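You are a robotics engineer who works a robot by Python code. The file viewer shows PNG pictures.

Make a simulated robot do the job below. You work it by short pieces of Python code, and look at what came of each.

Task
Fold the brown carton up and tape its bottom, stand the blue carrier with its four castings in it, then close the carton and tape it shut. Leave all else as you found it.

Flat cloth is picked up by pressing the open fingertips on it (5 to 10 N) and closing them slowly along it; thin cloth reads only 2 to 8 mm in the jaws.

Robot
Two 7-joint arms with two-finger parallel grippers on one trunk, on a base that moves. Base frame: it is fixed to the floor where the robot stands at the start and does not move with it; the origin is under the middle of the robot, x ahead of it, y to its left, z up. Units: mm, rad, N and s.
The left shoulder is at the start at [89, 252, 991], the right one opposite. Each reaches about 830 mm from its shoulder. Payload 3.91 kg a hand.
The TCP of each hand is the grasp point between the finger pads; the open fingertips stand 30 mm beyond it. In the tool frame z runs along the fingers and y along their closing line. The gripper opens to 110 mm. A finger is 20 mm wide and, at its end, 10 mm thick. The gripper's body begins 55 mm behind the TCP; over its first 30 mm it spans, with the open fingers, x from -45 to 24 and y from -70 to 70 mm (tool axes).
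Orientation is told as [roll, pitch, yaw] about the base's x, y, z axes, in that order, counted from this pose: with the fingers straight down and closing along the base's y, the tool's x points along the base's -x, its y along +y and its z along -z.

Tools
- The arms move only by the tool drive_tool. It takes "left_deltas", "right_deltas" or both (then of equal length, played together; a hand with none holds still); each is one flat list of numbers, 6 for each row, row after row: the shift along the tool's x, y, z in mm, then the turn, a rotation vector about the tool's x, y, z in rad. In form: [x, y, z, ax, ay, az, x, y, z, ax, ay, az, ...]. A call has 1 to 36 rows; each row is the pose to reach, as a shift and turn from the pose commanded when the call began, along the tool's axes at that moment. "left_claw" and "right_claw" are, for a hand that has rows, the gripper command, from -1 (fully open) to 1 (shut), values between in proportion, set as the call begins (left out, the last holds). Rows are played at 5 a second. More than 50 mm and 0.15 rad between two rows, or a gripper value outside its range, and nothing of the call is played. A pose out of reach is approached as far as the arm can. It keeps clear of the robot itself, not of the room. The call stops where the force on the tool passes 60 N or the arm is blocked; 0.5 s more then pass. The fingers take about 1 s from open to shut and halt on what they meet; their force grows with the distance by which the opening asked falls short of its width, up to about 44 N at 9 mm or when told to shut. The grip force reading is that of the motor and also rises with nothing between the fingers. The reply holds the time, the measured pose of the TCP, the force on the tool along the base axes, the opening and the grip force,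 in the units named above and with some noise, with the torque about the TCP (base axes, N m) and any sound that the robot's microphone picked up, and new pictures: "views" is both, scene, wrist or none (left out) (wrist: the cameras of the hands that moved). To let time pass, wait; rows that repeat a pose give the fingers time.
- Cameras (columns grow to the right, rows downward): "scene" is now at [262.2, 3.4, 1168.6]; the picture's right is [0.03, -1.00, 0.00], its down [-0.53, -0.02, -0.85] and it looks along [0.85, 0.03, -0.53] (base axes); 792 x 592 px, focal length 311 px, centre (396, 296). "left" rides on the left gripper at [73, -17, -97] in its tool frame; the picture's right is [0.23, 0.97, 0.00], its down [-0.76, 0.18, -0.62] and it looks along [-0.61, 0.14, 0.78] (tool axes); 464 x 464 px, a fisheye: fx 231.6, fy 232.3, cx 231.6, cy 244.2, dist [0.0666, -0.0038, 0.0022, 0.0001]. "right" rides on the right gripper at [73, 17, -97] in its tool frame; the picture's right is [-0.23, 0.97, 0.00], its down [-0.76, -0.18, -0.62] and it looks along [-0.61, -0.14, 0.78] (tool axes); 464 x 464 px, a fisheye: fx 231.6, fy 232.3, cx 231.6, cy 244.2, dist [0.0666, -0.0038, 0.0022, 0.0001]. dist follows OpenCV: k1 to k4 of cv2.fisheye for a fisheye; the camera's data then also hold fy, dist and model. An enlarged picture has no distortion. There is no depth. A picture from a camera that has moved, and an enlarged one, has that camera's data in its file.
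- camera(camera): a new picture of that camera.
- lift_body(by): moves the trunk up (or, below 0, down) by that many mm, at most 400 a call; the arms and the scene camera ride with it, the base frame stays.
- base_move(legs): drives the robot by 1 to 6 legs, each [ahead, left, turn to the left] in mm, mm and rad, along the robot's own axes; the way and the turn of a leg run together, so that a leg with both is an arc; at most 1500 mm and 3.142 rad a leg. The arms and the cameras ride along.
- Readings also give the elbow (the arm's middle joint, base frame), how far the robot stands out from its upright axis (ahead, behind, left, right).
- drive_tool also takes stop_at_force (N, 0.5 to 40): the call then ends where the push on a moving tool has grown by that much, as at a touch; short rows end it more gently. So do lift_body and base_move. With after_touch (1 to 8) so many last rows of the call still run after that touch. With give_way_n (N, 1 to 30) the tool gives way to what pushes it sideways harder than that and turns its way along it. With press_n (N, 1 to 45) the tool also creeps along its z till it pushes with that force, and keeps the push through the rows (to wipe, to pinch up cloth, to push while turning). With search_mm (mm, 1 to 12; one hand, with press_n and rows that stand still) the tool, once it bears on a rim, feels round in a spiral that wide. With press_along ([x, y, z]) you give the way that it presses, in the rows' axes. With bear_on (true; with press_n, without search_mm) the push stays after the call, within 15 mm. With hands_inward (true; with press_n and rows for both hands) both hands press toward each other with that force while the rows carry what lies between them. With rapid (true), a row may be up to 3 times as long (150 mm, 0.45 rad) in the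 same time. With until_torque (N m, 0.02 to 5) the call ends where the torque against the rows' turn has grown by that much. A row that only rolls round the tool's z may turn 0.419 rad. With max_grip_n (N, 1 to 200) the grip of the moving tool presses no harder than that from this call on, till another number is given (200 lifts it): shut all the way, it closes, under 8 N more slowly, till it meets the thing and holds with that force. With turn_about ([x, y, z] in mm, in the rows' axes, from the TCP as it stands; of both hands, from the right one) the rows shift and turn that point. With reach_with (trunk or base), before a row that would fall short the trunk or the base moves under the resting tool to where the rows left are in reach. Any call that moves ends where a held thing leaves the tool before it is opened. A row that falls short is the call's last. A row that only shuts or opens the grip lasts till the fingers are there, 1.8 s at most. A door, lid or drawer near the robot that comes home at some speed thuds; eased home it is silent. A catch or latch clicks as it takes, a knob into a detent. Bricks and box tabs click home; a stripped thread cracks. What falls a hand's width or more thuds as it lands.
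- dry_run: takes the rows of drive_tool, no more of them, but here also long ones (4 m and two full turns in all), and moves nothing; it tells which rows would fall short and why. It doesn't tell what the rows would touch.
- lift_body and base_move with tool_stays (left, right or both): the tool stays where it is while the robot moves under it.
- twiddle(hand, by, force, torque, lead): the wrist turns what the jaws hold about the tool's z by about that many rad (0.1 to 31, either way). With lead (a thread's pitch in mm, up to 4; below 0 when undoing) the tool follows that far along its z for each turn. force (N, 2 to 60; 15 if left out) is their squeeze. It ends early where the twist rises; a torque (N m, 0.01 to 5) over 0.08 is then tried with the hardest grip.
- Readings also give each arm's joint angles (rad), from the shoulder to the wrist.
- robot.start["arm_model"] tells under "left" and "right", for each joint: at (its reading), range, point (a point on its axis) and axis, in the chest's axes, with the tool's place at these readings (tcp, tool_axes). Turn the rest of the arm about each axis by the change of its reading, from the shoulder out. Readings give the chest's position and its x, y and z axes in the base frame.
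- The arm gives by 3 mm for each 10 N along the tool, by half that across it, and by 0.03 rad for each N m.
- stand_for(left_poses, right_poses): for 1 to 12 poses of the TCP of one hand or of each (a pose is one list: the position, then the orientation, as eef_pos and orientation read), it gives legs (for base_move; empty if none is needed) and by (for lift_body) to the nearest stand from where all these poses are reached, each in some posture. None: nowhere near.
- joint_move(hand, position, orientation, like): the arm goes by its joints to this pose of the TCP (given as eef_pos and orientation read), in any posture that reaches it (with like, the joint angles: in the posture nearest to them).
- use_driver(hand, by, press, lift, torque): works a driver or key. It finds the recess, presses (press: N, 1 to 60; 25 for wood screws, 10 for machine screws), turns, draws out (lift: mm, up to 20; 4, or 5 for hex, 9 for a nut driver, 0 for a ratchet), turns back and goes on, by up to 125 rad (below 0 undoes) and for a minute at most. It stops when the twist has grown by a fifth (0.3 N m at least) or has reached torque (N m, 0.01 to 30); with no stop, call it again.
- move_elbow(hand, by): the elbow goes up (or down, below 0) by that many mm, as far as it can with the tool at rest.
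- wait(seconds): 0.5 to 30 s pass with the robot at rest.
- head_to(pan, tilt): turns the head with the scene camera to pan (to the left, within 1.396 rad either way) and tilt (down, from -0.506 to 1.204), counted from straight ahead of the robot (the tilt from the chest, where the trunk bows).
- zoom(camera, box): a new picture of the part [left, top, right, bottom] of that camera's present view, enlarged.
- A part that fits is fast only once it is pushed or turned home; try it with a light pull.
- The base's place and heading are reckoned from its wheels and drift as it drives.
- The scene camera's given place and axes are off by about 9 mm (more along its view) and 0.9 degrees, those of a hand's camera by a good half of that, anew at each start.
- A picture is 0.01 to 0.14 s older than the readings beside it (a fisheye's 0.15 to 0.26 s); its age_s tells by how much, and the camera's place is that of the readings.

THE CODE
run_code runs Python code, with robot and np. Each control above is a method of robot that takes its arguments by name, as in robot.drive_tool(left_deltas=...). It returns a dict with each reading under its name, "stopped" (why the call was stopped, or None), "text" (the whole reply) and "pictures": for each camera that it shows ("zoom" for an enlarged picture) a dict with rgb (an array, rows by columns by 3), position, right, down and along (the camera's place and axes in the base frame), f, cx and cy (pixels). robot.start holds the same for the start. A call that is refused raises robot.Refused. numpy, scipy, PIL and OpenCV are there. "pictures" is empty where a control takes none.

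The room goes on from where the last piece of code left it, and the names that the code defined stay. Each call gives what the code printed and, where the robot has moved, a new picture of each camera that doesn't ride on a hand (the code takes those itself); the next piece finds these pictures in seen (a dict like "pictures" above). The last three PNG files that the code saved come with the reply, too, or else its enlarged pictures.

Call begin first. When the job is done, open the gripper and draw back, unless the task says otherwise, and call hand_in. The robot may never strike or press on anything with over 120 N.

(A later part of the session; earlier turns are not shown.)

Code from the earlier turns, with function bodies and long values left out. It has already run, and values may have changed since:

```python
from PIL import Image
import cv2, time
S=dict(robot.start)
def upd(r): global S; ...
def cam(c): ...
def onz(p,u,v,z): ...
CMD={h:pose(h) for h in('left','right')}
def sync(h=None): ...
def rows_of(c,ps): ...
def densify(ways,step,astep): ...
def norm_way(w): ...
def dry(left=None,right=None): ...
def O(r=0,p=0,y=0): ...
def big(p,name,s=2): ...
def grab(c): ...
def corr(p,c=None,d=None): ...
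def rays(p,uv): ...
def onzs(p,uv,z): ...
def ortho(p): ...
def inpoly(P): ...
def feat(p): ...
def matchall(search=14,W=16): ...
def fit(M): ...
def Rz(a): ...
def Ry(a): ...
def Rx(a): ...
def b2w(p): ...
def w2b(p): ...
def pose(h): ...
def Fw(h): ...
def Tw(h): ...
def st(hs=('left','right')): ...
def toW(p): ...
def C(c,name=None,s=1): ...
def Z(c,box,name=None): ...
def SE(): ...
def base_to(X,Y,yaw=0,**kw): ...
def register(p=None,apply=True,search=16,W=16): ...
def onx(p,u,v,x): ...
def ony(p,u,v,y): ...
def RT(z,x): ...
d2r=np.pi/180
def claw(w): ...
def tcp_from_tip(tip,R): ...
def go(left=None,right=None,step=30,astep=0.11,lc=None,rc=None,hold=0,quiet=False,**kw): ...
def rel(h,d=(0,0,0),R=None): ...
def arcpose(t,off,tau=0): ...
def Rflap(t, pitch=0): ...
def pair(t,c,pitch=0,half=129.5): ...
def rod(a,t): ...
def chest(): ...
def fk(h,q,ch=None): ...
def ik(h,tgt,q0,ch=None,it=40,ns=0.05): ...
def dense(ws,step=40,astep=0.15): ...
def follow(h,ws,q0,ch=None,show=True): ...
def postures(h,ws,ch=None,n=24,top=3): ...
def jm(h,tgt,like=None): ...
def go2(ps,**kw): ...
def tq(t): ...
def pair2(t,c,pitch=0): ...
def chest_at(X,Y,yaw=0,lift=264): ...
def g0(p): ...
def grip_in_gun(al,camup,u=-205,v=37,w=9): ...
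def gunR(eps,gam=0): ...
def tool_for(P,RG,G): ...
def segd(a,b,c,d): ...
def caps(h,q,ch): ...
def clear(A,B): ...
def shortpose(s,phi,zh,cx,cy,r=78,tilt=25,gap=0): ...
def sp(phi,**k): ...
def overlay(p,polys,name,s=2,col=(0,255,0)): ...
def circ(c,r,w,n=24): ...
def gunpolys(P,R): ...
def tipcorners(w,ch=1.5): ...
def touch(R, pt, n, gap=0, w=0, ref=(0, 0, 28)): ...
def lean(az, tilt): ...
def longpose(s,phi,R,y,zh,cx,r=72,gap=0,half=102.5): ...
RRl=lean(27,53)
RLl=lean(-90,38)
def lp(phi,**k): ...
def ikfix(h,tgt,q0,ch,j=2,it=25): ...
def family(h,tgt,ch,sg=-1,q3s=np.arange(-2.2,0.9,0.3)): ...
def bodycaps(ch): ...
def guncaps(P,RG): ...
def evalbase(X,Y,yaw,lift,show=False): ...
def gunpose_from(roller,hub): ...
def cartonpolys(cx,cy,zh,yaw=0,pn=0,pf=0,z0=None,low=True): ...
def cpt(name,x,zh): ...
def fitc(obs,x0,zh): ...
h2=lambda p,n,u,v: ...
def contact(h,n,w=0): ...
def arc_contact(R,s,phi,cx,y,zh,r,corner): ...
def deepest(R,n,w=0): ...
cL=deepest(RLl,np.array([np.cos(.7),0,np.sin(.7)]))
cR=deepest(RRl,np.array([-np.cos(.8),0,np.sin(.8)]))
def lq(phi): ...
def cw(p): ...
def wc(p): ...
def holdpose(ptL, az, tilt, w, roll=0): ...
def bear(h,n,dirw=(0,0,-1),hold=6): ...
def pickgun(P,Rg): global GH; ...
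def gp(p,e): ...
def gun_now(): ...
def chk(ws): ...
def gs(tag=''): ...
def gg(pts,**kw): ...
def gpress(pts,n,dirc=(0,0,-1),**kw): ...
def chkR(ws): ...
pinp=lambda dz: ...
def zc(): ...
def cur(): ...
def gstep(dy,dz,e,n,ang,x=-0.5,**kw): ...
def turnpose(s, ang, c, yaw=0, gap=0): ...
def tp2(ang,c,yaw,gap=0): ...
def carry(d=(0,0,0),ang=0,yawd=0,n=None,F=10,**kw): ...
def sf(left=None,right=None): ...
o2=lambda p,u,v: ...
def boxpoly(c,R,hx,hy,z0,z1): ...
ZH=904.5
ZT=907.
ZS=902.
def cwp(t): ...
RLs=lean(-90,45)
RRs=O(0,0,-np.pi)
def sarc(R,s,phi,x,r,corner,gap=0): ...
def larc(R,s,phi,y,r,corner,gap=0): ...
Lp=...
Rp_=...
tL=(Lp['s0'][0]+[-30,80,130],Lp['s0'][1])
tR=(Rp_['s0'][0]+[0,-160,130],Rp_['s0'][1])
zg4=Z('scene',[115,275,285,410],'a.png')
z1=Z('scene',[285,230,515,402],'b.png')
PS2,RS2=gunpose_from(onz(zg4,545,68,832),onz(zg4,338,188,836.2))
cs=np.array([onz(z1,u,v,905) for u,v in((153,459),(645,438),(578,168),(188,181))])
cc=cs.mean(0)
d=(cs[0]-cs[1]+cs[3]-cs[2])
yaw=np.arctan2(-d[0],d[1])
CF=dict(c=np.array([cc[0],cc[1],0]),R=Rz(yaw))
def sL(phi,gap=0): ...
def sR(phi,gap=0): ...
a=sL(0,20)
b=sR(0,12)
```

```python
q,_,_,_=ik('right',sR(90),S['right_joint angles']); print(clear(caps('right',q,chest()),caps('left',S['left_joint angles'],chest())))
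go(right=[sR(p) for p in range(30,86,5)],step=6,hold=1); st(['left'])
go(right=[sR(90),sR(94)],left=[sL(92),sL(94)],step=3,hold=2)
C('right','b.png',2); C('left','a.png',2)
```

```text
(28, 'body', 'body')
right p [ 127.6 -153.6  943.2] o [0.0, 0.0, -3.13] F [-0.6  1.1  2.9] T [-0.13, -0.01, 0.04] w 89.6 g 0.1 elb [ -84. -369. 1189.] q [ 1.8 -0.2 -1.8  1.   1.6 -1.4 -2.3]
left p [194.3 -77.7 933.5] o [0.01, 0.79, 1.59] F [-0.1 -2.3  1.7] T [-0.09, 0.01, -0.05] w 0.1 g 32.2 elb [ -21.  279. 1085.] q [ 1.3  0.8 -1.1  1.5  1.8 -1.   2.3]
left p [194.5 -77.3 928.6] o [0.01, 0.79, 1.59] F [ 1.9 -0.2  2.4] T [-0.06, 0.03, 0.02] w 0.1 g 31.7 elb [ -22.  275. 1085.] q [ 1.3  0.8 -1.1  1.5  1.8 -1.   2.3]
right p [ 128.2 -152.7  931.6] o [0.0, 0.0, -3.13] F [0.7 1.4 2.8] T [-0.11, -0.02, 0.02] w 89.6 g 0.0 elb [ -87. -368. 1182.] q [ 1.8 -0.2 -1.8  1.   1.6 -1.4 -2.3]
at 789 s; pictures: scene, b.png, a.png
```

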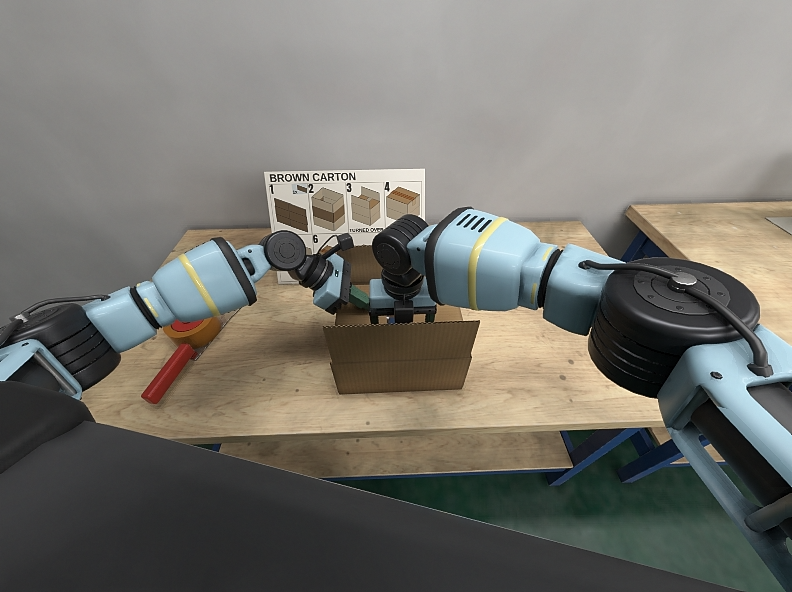

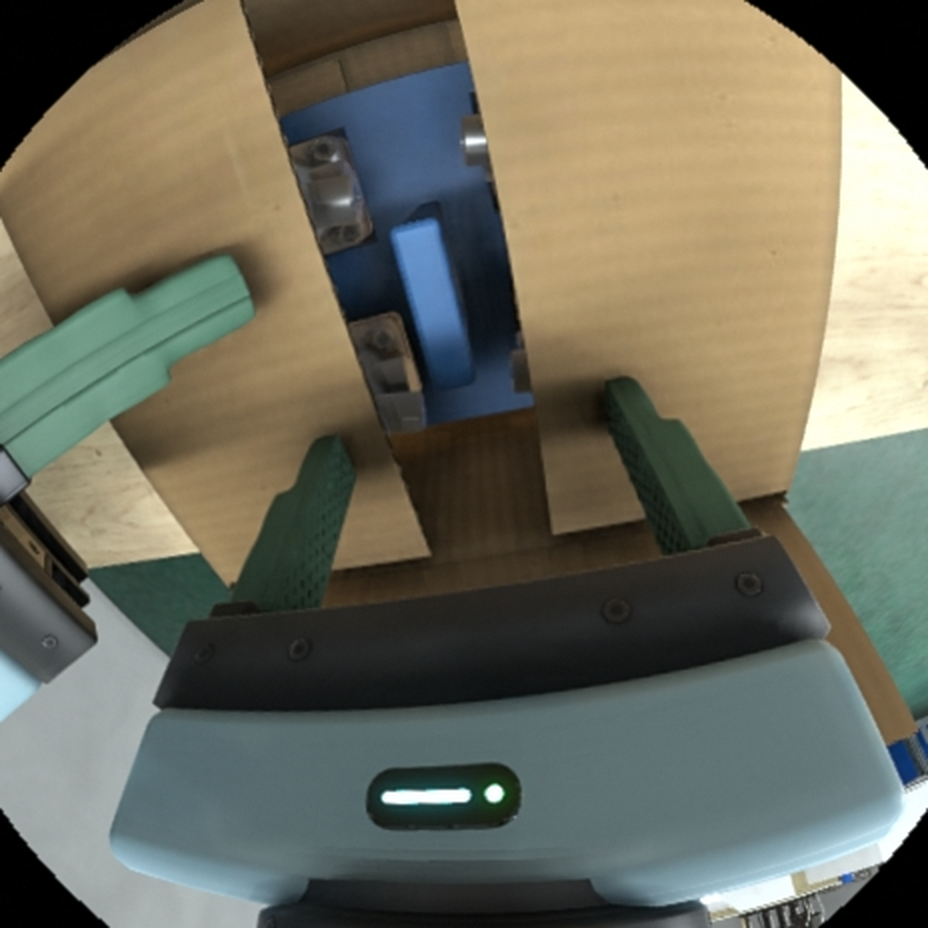

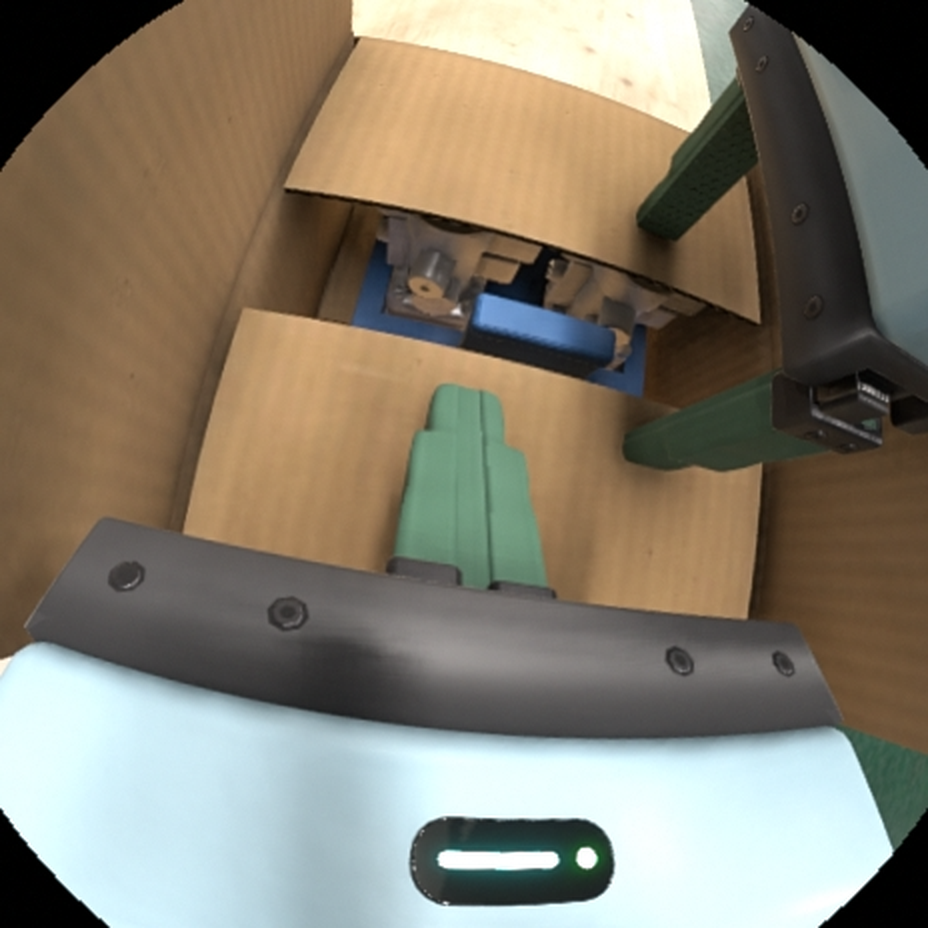

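```python
st()
print(CF, ZT, ZH, ZS)
```

```text
left p [194.5 -77.3 928.6] o [0.01, 0.79, 1.59] F [ 1.9 -0.2  2.4] T [-0.06, 0.03, 0.02] w 0.1 g 31.7 elb [ -22.  275. 1085.] q [ 1.3  0.8 -1.1  1.5  1.8 -1.   2.3]
right p [ 128.2 -152.7  931.6] o [0.0, 0.0, -3.13] F [0.7 1.4 2.8] T [-0.11, -0.02, 0.02] w 89.6 g 0.0 elb [ -87. -368. 1182.] q [ 1.8 -0.2 -1.8  1.   1.6 -1.4 -2.3]
{'c': array([ 170.9, -148.6,    0. ]), 'R': array([[ 1., -0.,  0.],
       [ 0.,  1.,  0.],
       [ 0.,  0.,  1.]])} 907.0 904.5 902.0
at 789 s; pictures: none, as the robot has not moved
```

```python
s=C('scene','a.png',2); l=C('left'); r=C('right')
Image.fromarray(cv2.resize(np.hstack([l['rgb'],r['rgb']]),None,fx=1.6,fy=1.6,interpolation=cv2.INTER_CUBIC)).save('b.png')
np.set_printoptions(precision=1,suppress=True)
for ph,gap in((0,25),(0,0),(20,0),(45,0),(70,0),(90,0)):
    t=larc(RLl,1,ph,88,72,cL,gap); print(ph,gap,t[0],wc(t[0]))
print(RLl.round(2).tolist())
```

```text
0 25 [ 309.2  -48.  1005.1] [ 139.    99.6 1005.1]
0 0 [ 284.2  -48.2 1005.1] [ 114.    99.6 1005.1]
20 0 [ 259.4  -48.4 1001.8] [  89.2   99.6 1001.8]
45 0 [232.4 -48.6 986.2] [ 62.2  99.6 986.2]
70 0 [214.6 -48.7 960.6] [ 44.4  99.6 960.6]
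90 0 [209.2 -48.7 936.1] [ 39.   99.6 936.1]
[[0.0, -1.0, 0.0], [-0.79, -0.0, -0.62], [0.62, 0.0, -0.79]]
at 789 s; pictures: a.png, b.png
```

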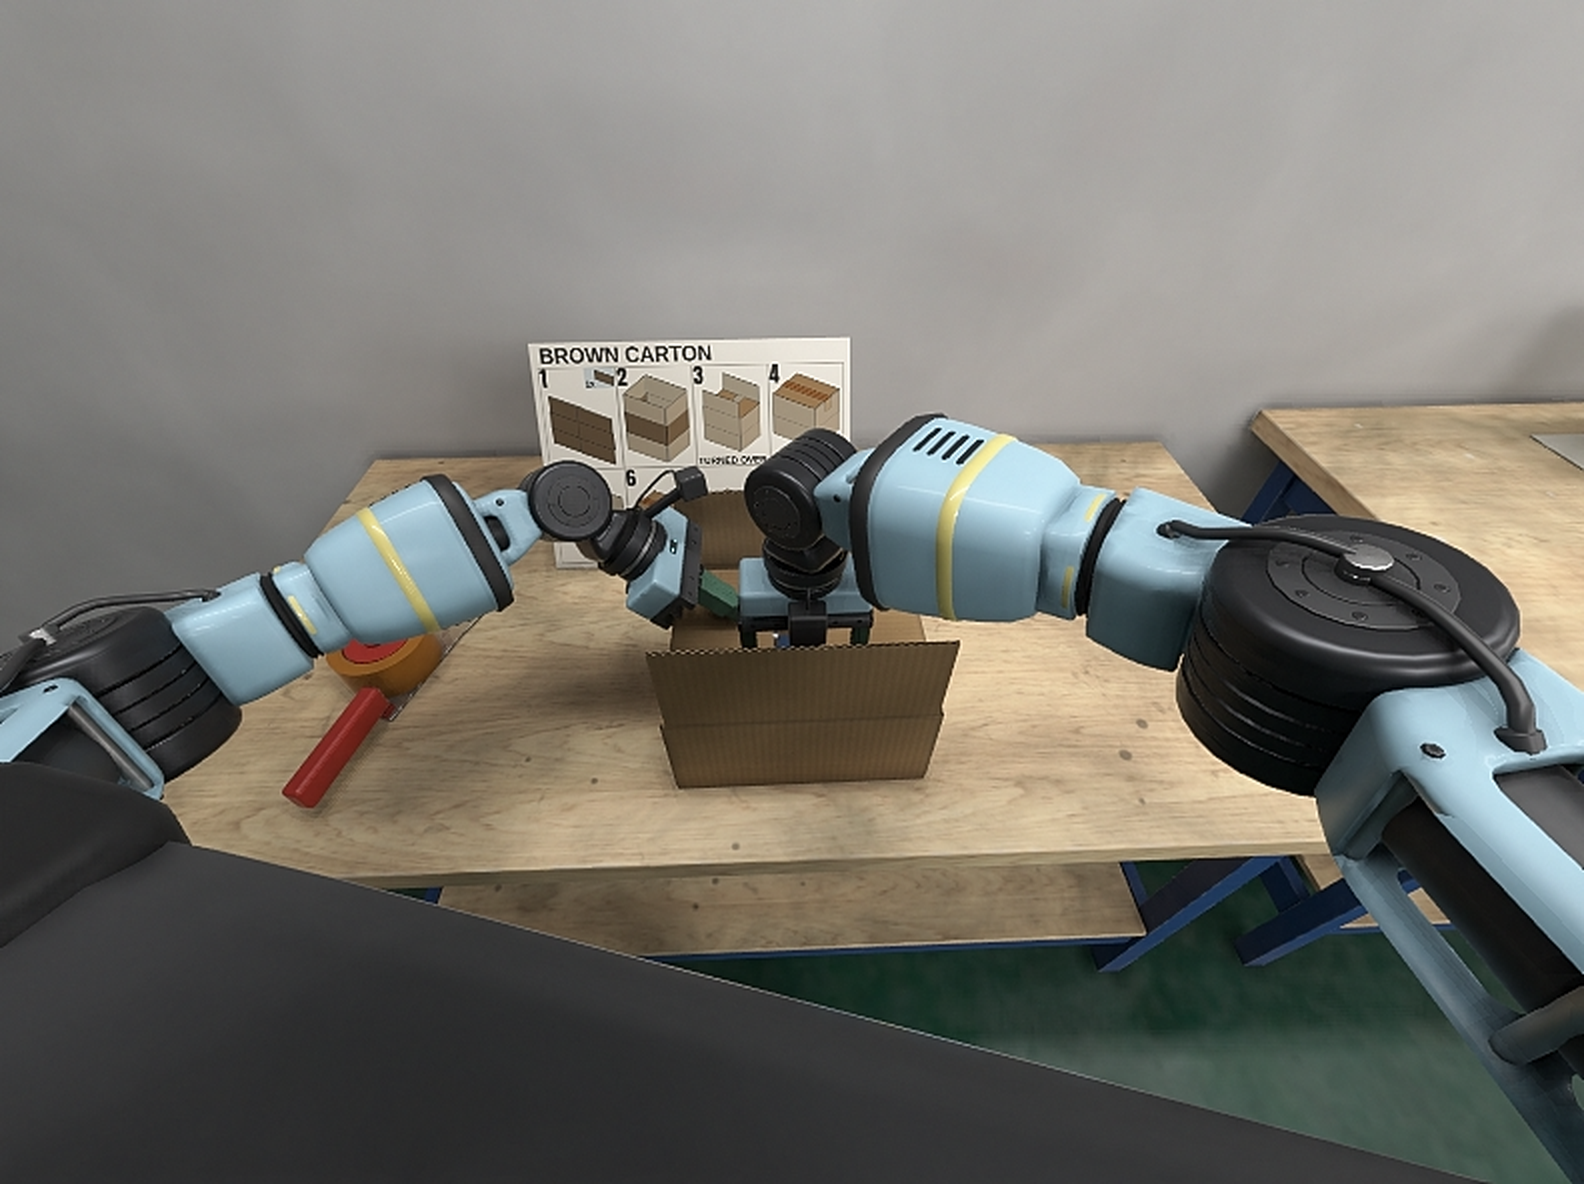

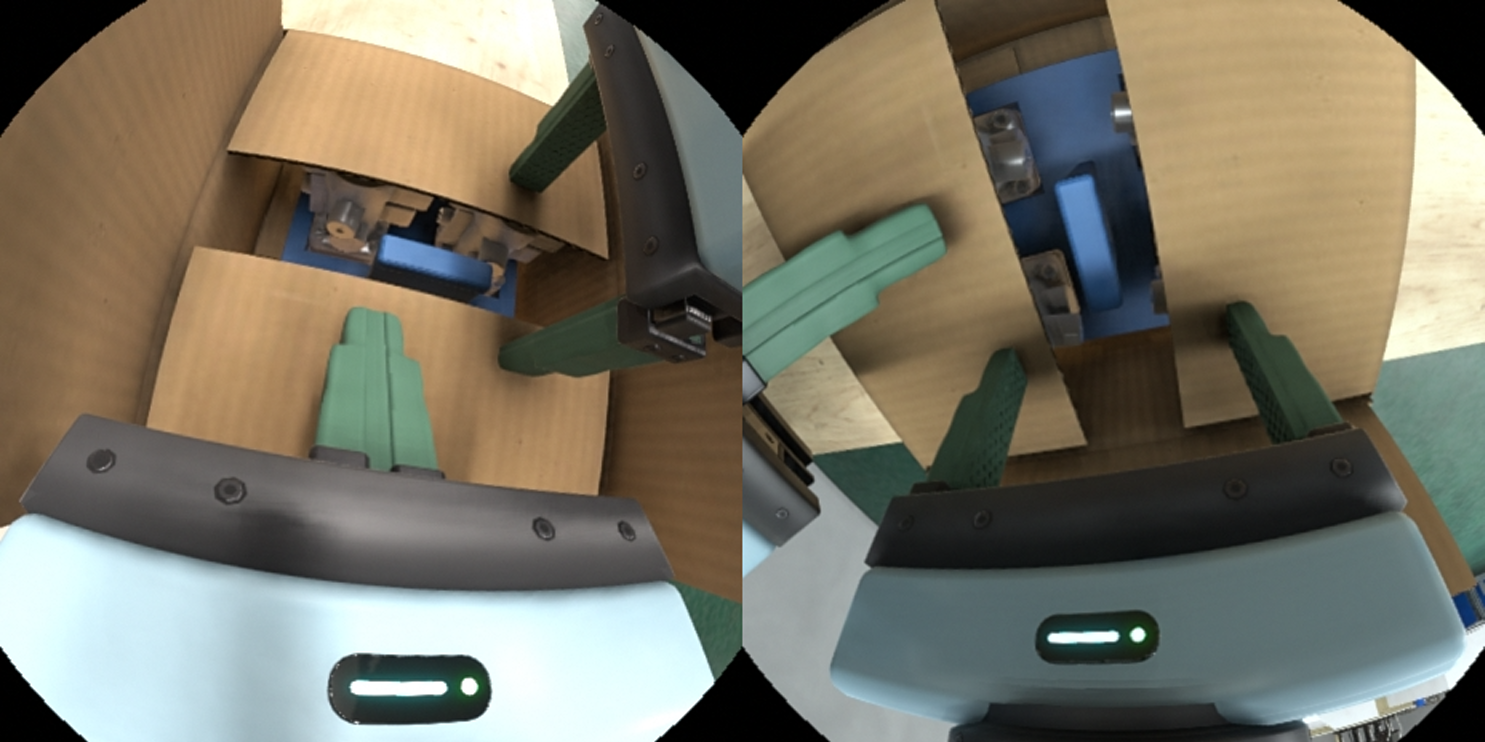

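```python
p0=wc(CMD['left'][0]); print(p0)
wayL=[cwp((p0+[0,12,25],lean(-90,45))),cwp(([24,110,1060],RLl)),cwp(([139,110,1060],RLl)),larc(RLl,1,0,88,72,cL,25)]
arcL=[larc(RLl,1,ph,88,72-2*ph/90,cL,0) for ph in (0,15,30,45,60,75,90)]
dry(left=wayL+arcL)
def chkL(ws):
    ps,idx=dense([CMD['left']]+norm_way(ws),step=15); q=np.array(S['left_joint angles']); ch=chest(); RC=caps('right',S['right_joint angles'],ch); worst=(999,)
    for i,t in enumerate(ps):
        q,d,a,pts=ik('left',t,q,ch,it=15); worst=min(worst,clear(caps('left',q,ch),RC))
        if i in idx[1:]: print(q,round(d),worst); worst=(999,)
chkL(wayL+arcL)
```

```text
[ 25.   72.1 927.1]
every row is in reach
[ 1.3  0.8 -1.1  1.5  1.7 -1.   2.3] 0 (30, 'body', 'body')
[ 1.5  0.9 -1.1  1.6  1.8 -1.2  2.5] 0 (26, 'fing', 'body')
[ 1.7  0.6 -1.1  0.9  1.8 -1.4  2.1] 0 (46, 'fing', 'body')
[ 1.6  0.6 -1.1  0.9  1.8 -1.3  2.1] 0 (100, 'fing', 'cam')
[ 1.5  0.6 -1.1  1.1  1.7 -1.3  2.2] 0 (90, 'fing', 'cam')
[ 1.5  0.7 -1.1  1.2  1.7 -1.3  2.2] 0 (81, 'fing', 'cam')
[ 1.5  0.7 -1.1  1.3  1.7 -1.2  2.3] 0 (74, 'body', 'body')
[ 1.4  0.8 -1.1  1.4  1.7 -1.2  2.3] 0 (63, 'body', 'body')
[ 1.4  0.8 -1.1  1.4  1.7 -1.2  2.3] 0 (55, 'body', 'body')
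[ 1.4  0.8 -1.1  1.5  1.7 -1.1  2.3] 0 (51, 'body', 'body')
[ 1.3  0.8 -1.1  1.5  1.7 -1.1  2.3] 0 (50, 'body', 'body')
at 789 s; pictures: scene
```

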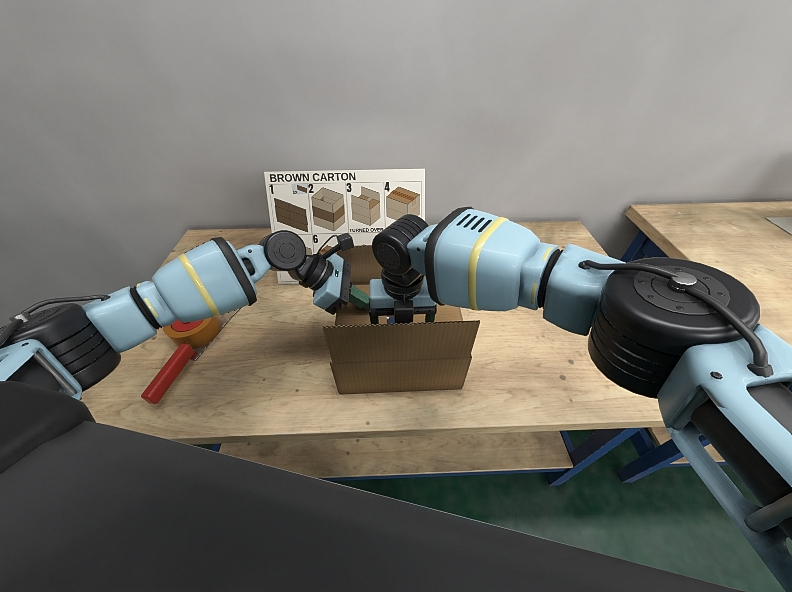

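```python
go(left=wayL[0],step=6,hold=1); st(['right'])
go(left=wayL[1:3],step=20,hold=1)
l=C('left'); r=C('right')
overlay(l,cartonpolys(CF['c'][0],CF['c'][1],ZH,0.4*d2r,low=False),'a.png',2)
big(r,'b.png',2)
```

```text
left p [194.1 -64.6 952.8] o [0.01, 0.79, 1.59] F [ 1.6  0.3 -0.4] T [-0.01, 0.02, -0.02] w 0.1 g 32.1 elb [ -22.  290. 1095.] q [ 1.3  0.8 -1.1  1.5  1.8 -1.   2.3]
right p [ 128.2 -152.8  932. ] o [0.0, 0.0, -3.13] F [0.3 0.4 4. ] T [-0.02, -0.03, 0.0] w 89.6 g 0.1 elb [ -87. -369. 1181.] q [ 1.8 -0.2 -1.8  1.   1.6 -1.4 -2.3]
left p [ 308.4  -39.1 1059.3] o [0.0, 0.67, 1.58] F [-0.1 -0.4 -0.4] T [0.04, -0.04, 0.03] w 0.1 g 32.2 elb [  32.  203. 1164.] q [ 1.7  0.6 -1.1  0.9  1.8 -1.4  2.1]
at 794 s; pictures: scene, a.png, b.png
```

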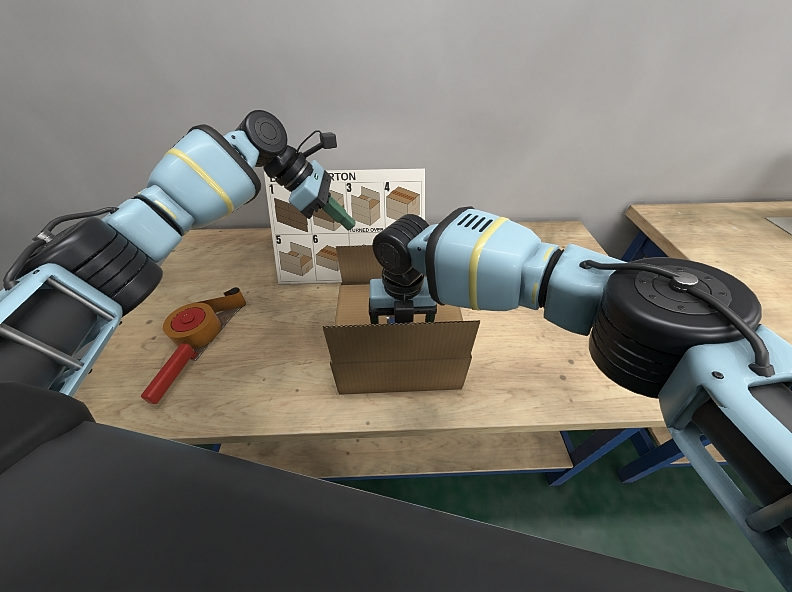

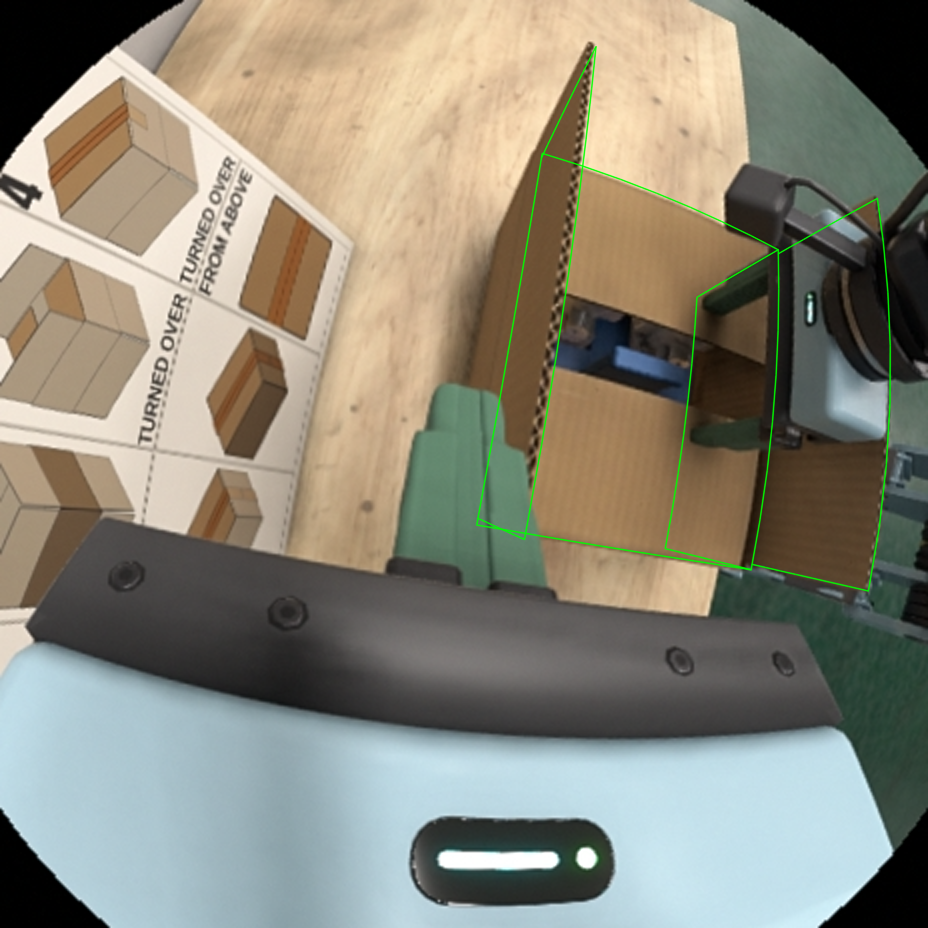

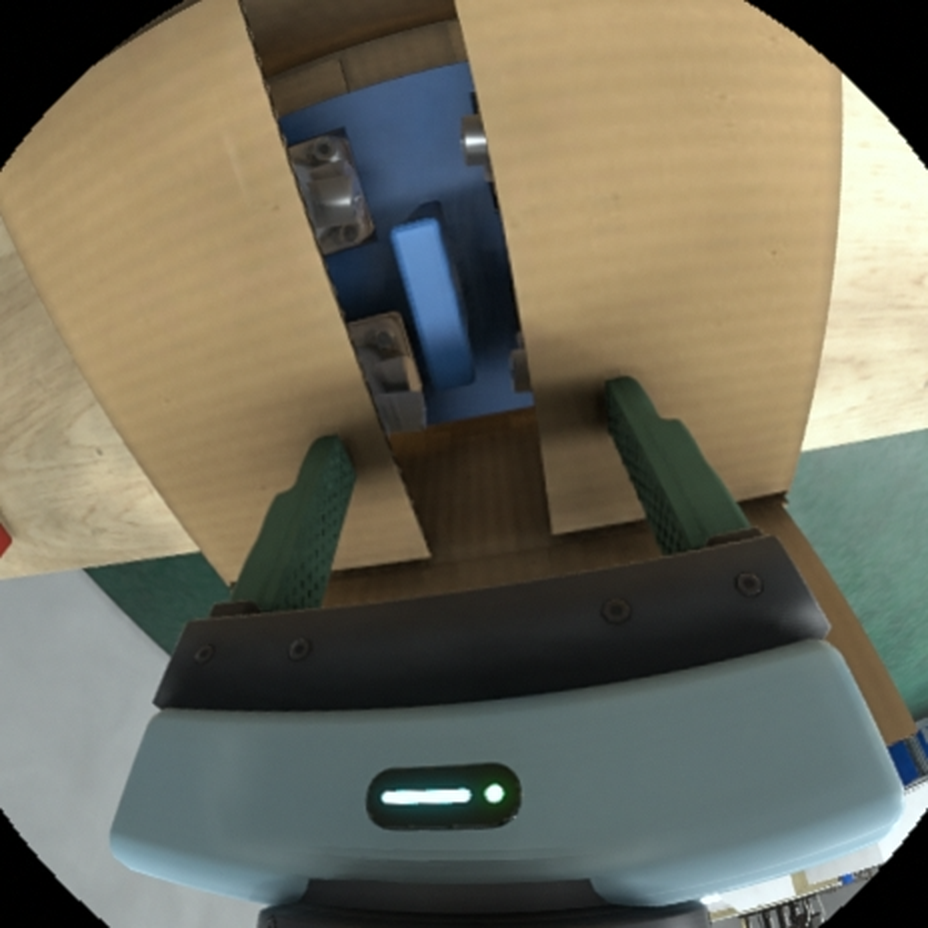

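```python
rr=lambda ph:76-4*ph/90
go(left=[larc(RLl,1,0,88,76,cL,25),larc(RLl,1,0,88,76,cL,5)],step=12,hold=1)
for a,b in((0,20),(20,45)):
    go(left=[larc(RLl,1,ph,88,rr(ph),cL,0) for ph in np.arange(a,b+0.1,5)],step=5,hold=2); st(['right'])
l=C('left'); r=C('right')
overlay(l,cartonpolys(CF['c'][0],CF['c'][1],ZH,0.4*d2r,pf=45,low=False),'a.png',2)
big(r,'b.png',1.5)
```

```text
left p [ 290.1  -48.3 1010.2] o [0.0, 0.67, 1.58] F [1.  0.5 0.7] T [-0.03, -0.04, 0.01] w 0.1 g 31.6 elb [  20.  224. 1139.] q [ 1.6  0.6 -1.1  1.1  1.8 -1.3  2.1]
left p [ 260.5  -46.8 1004.5] o [-0.0, 0.67, 1.58] F [ 5.9  0.7 -1.4] T [0.0, -0.17, 0.07] w 0.1 g 32.2 elb [   8.  251. 1129.] q [ 1.5  0.7 -1.1  1.3  1.8 -1.2  2.2]
right p [ 126.2 -151.8  930.7] o [0.0, -0.0, -3.13] F [-2.1  1.4  4.1] T [0.01, 0.03, 0.03] w 89.7 g 0.1 elb [ -84. -369. 1180.] q [ 1.8 -0.2 -1.8  1.   1.6 -1.4 -2.3]
left p [232.7 -47.3 988.9] o [-0.01, 0.67, 1.58] F [5.8 2.7 1.8] T [0.1, -0.15, 0.02] w 0.1 g 31.8 elb [   1.  271. 1125.] q [ 1.5  0.8 -1.2  1.4  1.8 -1.2  2.3]
right p [ 126.2 -151.9  930.5] o [0.0, -0.0, -3.13] F [-1.9  1.   3.9] T [0.04, 0.01, 0.0] w 89.7 g 0.0 elb [ -86. -369. 1180.] q [ 1.8 -0.2 -1.8  1.   1.6 -1.4 -2.3]
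Traceback (most recent call last):
  File "code125", line 7, in <module>
    big(r,'b.png',1.5)
    ~~~^^^^^^^^^^^^^^^
  File "code5", line 6, in big
    Image.fromarray(p['rgb']).resize((p['rgb'].shape[1]*s,p['rgb'].shape[0]*s),Image.LANCZOS).save(name)
    ~~~~~~~~~~~~~~~~~~~~~~~~~~~~~~~~^^^^^^^^^^^^^^^^^^^^^^^^^^^^^^^^^^^^^^^^^^^^^^^^^^^^^^^^^
TypeError: 'float' object cannot be interpreted as an integer
at 801 s; pictures: scene, a.png
```

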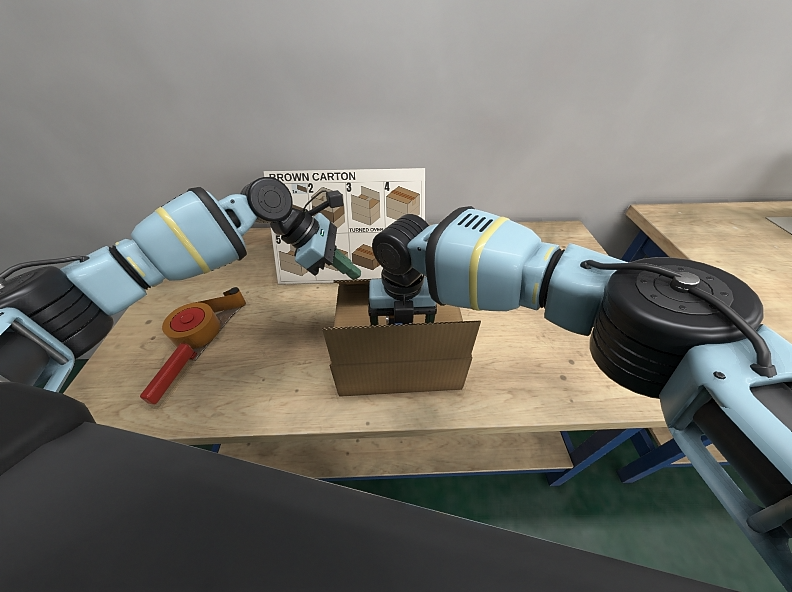

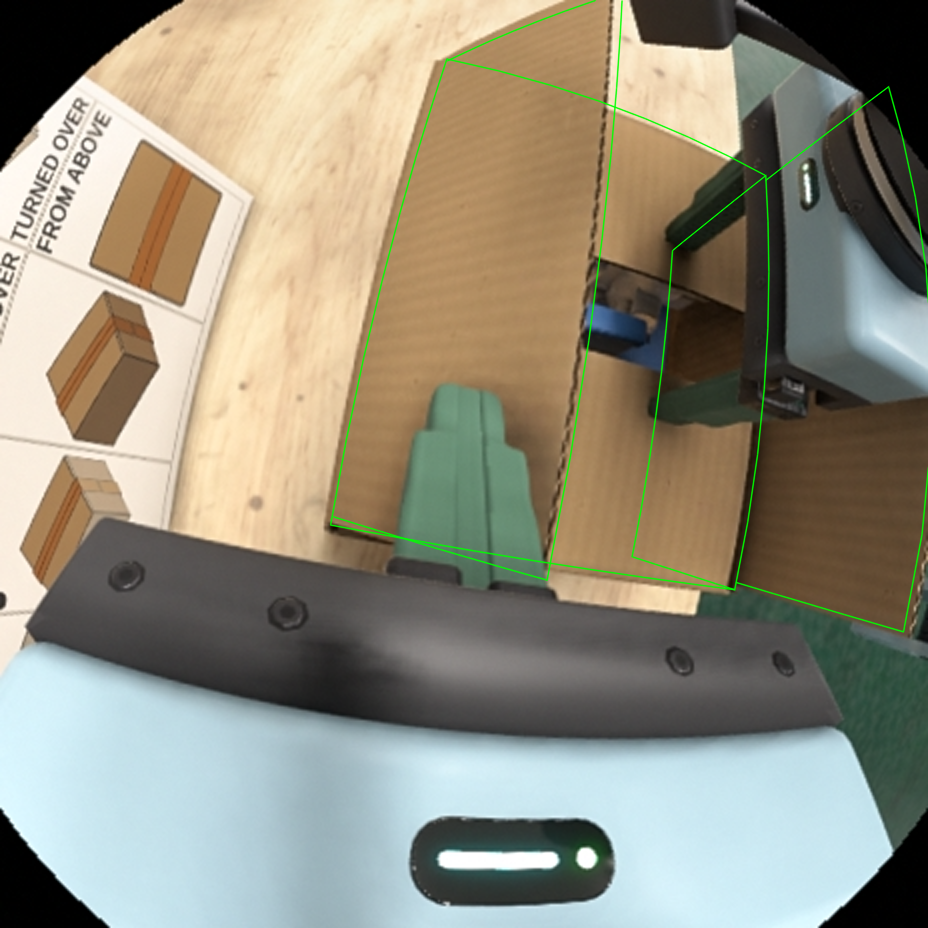

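```python
for a,b in((45,70),(70,85),(85,90)):
    go(left=[larc(RLl,1,ph,88,rr(ph),cL,0) for ph in np.arange(a,b+0.1,5)],step=5,hold=2); st(['right'])
print(wc(contact('left',np.array([0,0,1.]))))
l=C('left'); r=C('right')
overlay(l,cartonpolys(CF['c'][0],CF['c'][1],ZH,0.4*d2r,pf=90,low=False),'a.png',2)
overlay(r,cartonpolys(CF['c'][0],CF['c'][1],ZH,0.4*d2r,pf=90,low=False),'b.png',2)
```

```text
left p [214.8 -48.7 965.8] o [-0.0, 0.67, 1.58] F [3.2 2.6 2.8] T [0.04, -0.1, 0.01] w 0.1 g 32.0 elb [ -14.  281. 1114.] q [ 1.4  0.8 -1.2  1.5  1.7 -1.1  2.3]
right p [ 126.2 -152.   930.7] o [0.0, -0.0, -3.13] F [-1.  -0.3  2.8] T [-0.02, -0.02, 0.05] w 89.7 g 0.2 elb [ -86. -369. 1180.] q [ 1.8 -0.2 -1.8  1.   1.6 -1.4 -2.3]
left p [208.9 -49.6 944.8] o [0.0, 0.66, 1.58] F [-0.8  1.5  4.6] T [0.0, 0.06, -0.01] w 0.1 g 31.8 elb [ -14.  279. 1107.] q [ 1.4  0.8 -1.2  1.5  1.7 -1.1  2.3]
right p [ 126.2 -152.   931. ] o [0.0, -0.0, -3.13] F [-0.5  0.8  2.6] T [0.01, -0.02, 0.01] w 89.7 g 0.0 elb [ -86. -369. 1180.] q [ 1.8 -0.2 -1.8  1.   1.6 -1.4 -2.3]
left p [208.4 -49.3 939.9] o [0.01, 0.66, 1.58] F [-1.   2.   3.2] T [0.05, 0.07, -0.04] w 0.1 g 32.2 elb [ -16.  281. 1102.] q [ 1.4  0.8 -1.2  1.5  1.7 -1.1  2.3]
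right p [ 126.2 -152.   931. ] o [0.0, -0.0, -3.13] F [-0.7  1.4  2.6] T [0.01, 0.02, 0.05] w 89.7 g 0.1 elb [ -86. -369. 1180.] q [ 1.8 -0.2 -1.8  1.   1.6 -1.4 -2.3]
[ 46.5  87.5 911.2]
at 809 s; pictures: scene, a.png, b.png
```

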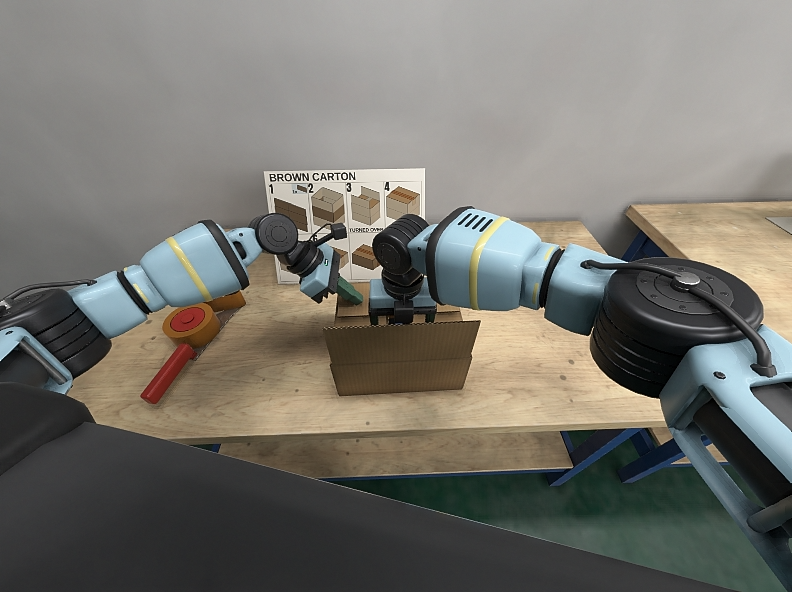

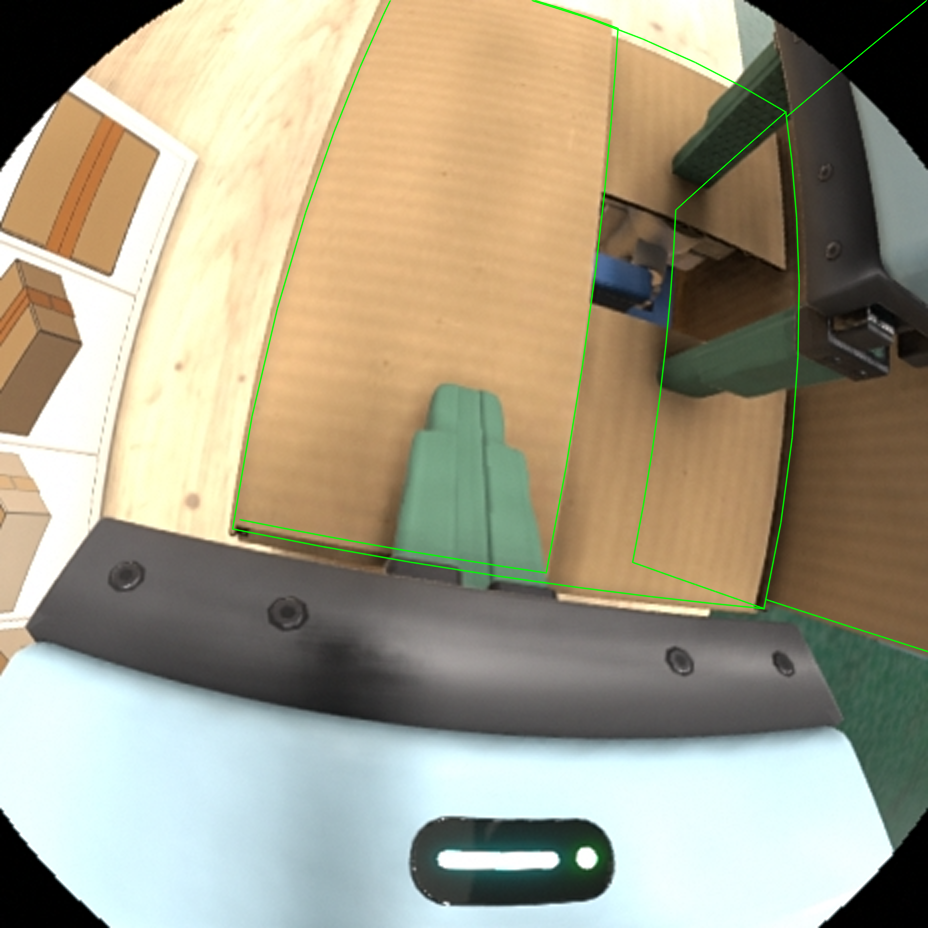

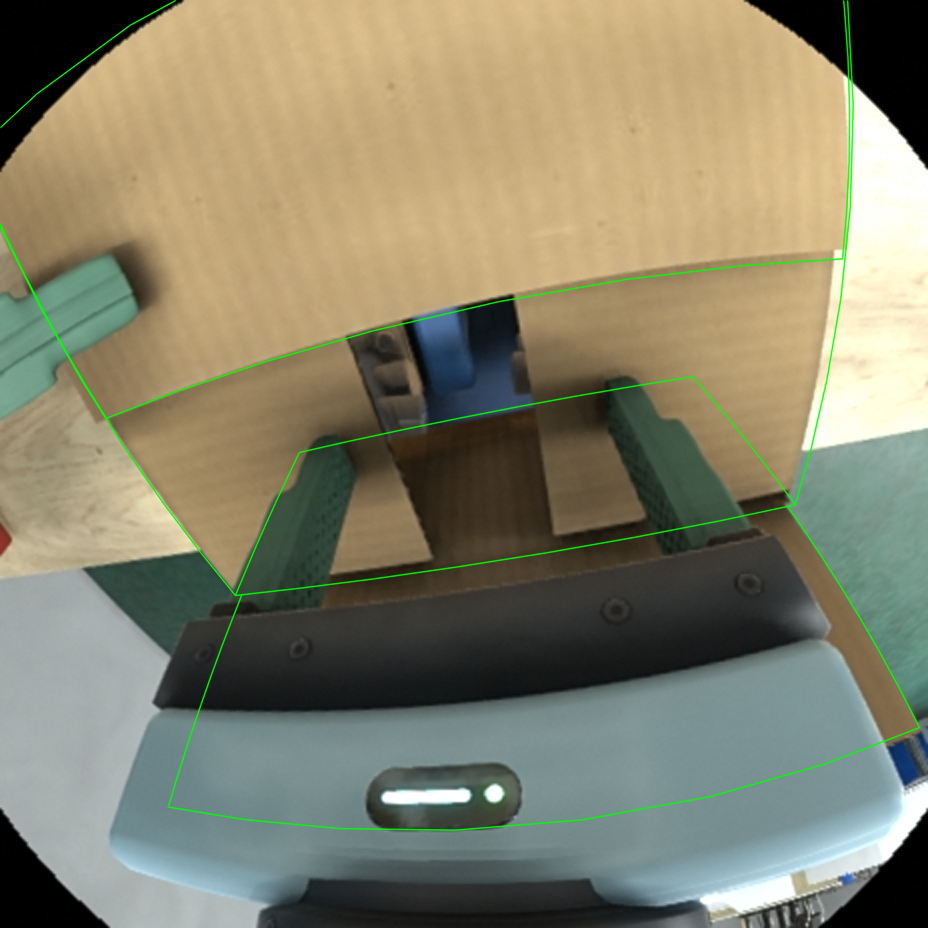

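```python
print(CMD['left'][0],pose('left')[0])
bear('left',12,hold=8); st(['right'])
print(wc(contact('left',np.array([0,0,1.]))))
pr=wc(CMD['right'][0]); print(pr)
print(RRl.round(2).tolist())
for ph,gap in((0,25),(0,0),(20,0),(45,0),(70,0),(90,0)):
    t=larc(RRl,-1,ph,72,72,cR,gap); print(ph,gap,t[0],wc(t[0]))
wayR=[cwp((pr+[0,0,30],RRs)),cwp(([-50,0,1062],RRs)),cwp(([-110,20,1062],lean(15,30))),cwp(([-165,55,1055],RRl)),larc(RRl,-1,0,72,74,cR,25)]
arcR=[larc(RRl,-1,ph,72,74-2*ph/90,cR,0) for ph in (0,15,30,45,60,75,90)]
dry(right=wayR+arcR)
def chkR2(ws):
    ps,idx=dense([CMD['right']]+norm_way(ws),step=15); q=np.array(S['right_joint angles']); ch=chest(); LC=caps('left',S['left_joint angles'],ch); B=bodycaps(ch); worst=(999,); wb=(999,)
    for i,t in enumerate(ps):
        q,d,a,pts=ik('right',t,q,ch,it=15); c=caps('right',q,ch); worst=min(worst,clear(c,LC)); wb=min(wb,clear({n:v for n,v in c.items() if n!='up'},B))
        if i in idx[1:]: print(q,round(d),worst,wb); worst=(999,); wb=(999,)
chkR2(wayR+arcR)
```

```text
[209.2 -48.7 936.1] [208.4 -49.3 939.9]
left p [207.6 -49.4 934.2] o [0.0, 0.67, 1.58] F [-3.3  3.2 11.5] T [-0.01, 0.08, -0.05] w 0.1 g 32.3 elb [ -16.  278. 1099.] q [ 1.4  0.8 -1.2  1.5  1.7 -1.1  2.3]
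right p [ 126.  -152.2  930.9] o [-0.0, 0.0, -3.13] F [1.2 1.7 2. ] T [0.06, -0.05, 0.03] w 89.9 g 0.0 elb [ -86. -369. 1180.] q [ 1.8 -0.2 -1.8  1.   1.6 -1.4 -2.3]
[ 45.9  87.2 905.6]
[-42.   -5.6 929.1]
[[0.54, 0.45, 0.71], [0.27, -0.89, 0.36], [0.8, 0.0, -0.6]]
0 25 [  19.5  -78.5 1001.2] [-150.9   71.1 1001.2]
0 0 [  44.5  -78.3 1001.2] [-125.9   71.1 1001.2]
20 0 [ 69.3 -78.2 997.8] [-101.1   71.1  997.8]
45 0 [ 96.3 -78.  982.2] [-74.1  71.1 982.2]
70 0 [114.1 -77.8 956.6] [-56.3  71.1 956.6]
90 0 [119.5 -77.8 932.2] [-50.9  71.1 932.2]
every row is in reach
[ 1.8 -0.1 -1.6  1.   1.5 -1.5 -2.3] 0 (51, 'body', 'body') (160, 'fore', 'chest')
[ 2.  -0.1 -1.6  1.1  1.7 -1.6 -2.2] 0 (61, 'body', 'cam') (164, 'fore', 'chest')
[ 2.   0.1 -1.6  1.8  1.2 -1.3 -1.9] 0 (99, 'body', 'cam') (160, 'fore', 'chest')
[ 1.9  0.1 -1.7  2.2  0.6 -1.3 -1.7] 0 (105, 'fing', 'body') (81, 'wr', 'chest')
[ 1.7  0.1 -1.7  2.   0.4 -1.2 -1.7] 0 (84, 'fing', 'body') (85, 'wr', 'chest')
[ 1.7  0.1 -1.7  2.   0.4 -1.2 -1.8] 0 (63, 'fing', 'body') (111, 'fore', 'chest')
[ 1.7  0.1 -1.7  1.9  0.5 -1.1 -1.8] 0 (49, 'fing', 'body') (127, 'fore', 'chest')
[ 1.7  0.1 -1.7  1.8  0.5 -1.1 -1.9] 0 (37, 'fing', 'body') (140, 'fore', 'chest')
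[ 1.6  0.1 -1.7  1.8  0.5 -1.  -1.9] 0 (30, 'fing', 'body') (154, 'fore', 'chest')
[ 1.6  0.1 -1.7  1.7  0.4 -1.  -1.9] 0 (29, 'fing', 'body') (164, 'fore', 'chest')
[ 1.6  0.1 -1.7  1.6  0.4 -1.  -1.9] 0 (25, 'fing', 'fing') (169, 'fore', 'chest')
[ 1.5  0.1 -1.7  1.6  0.4 -0.9 -1.9] 0 (21, 'fing', 'fing') (173, 'fore', 'chest')
at 811 s; pictures: scene
```

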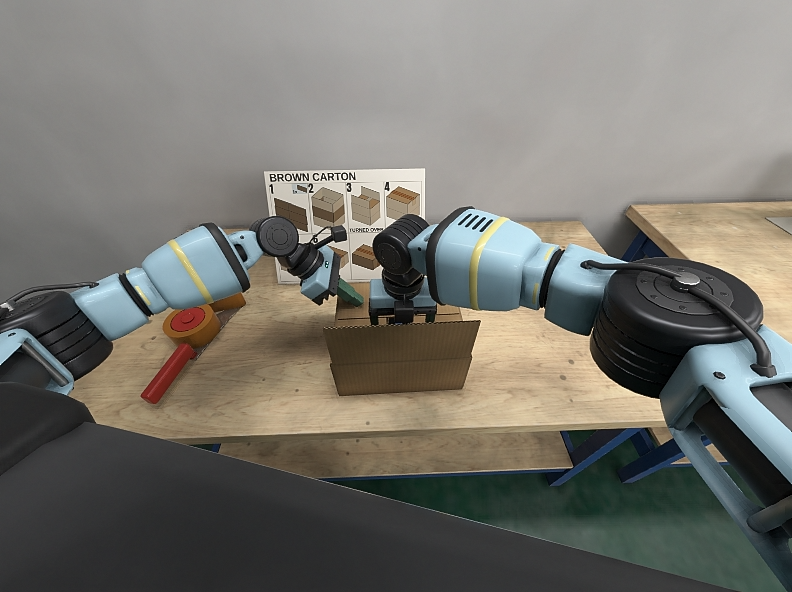

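```python
go(right=wayR[0],step=6,hold=1); st(['left'])
go(right=wayR[1],step=18,hold=1)
r=C('right'); overlay(r,cartonpolys(CF['c'][0],CF['c'][1],ZH,0.4*d2r,pf=90,low=False),'a.png',2)
go(right=wayR[2:4],step=18,rc=1,hold=1); st(['left'])
r2=C('right'); overlay(r2,cartonpolys(CF['c'][0],CF['c'][1],ZH,0.4*d2r,pf=90,low=False),'b.png',2)
```

```text
right p [ 128.2 -154.7  959.2] o [0.01, -0.0, -3.14] F [ 0.6  0.1 -0.3] T [-0.01, 0.01, -0.03] w 89.7 g 0.0 elb [ -83. -374. 1194.] q [ 1.9 -0.2 -1.7  1.   1.6 -1.4 -2.3]
left p [207.7 -49.5 934.2] o [0.0, 0.67, 1.58] F [-2.4  4.7 10.9] T [-0.02, 0.08, -0.05] w 0.1 g 32.0 elb [ -16.  278. 1099.] q [ 1.4  0.8 -1.2  1.5  1.7 -1.1  2.3]
right p [ 121.  -149.2 1061.9] o [0.0, -0.0, -3.14] F [0.2 0.5 0. ] T [0.0, 0.02, 0.0] w 89.7 g 0.1 elb [ -87. -378. 1249.] q [ 2.  -0.1 -1.6  1.1  1.7 -1.6 -2.2]
right p [   3.9  -94.9 1055.5] o [-0.01, 0.92, -2.67] F [0.2 0.5 0.4] T [-0.01, 0.0, -0.02] w 0.0 g 26.3 elb [ -99. -461. 1253.] q [ 2.   0.1 -1.8  2.2  0.6 -1.2 -1.5]
left p [207.7 -49.5 934.3] o [0.0, 0.67, 1.58] F [-3.7  3.9 11.9] T [-0.02, 0.06, 0.0] w 0.1 g 31.6 elb [ -17.  279. 1100.] q [ 1.4  0.8 -1.2  1.5  1.7 -1.1  2.3]
at 818 s; pictures: scene, a.png, b.png
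```

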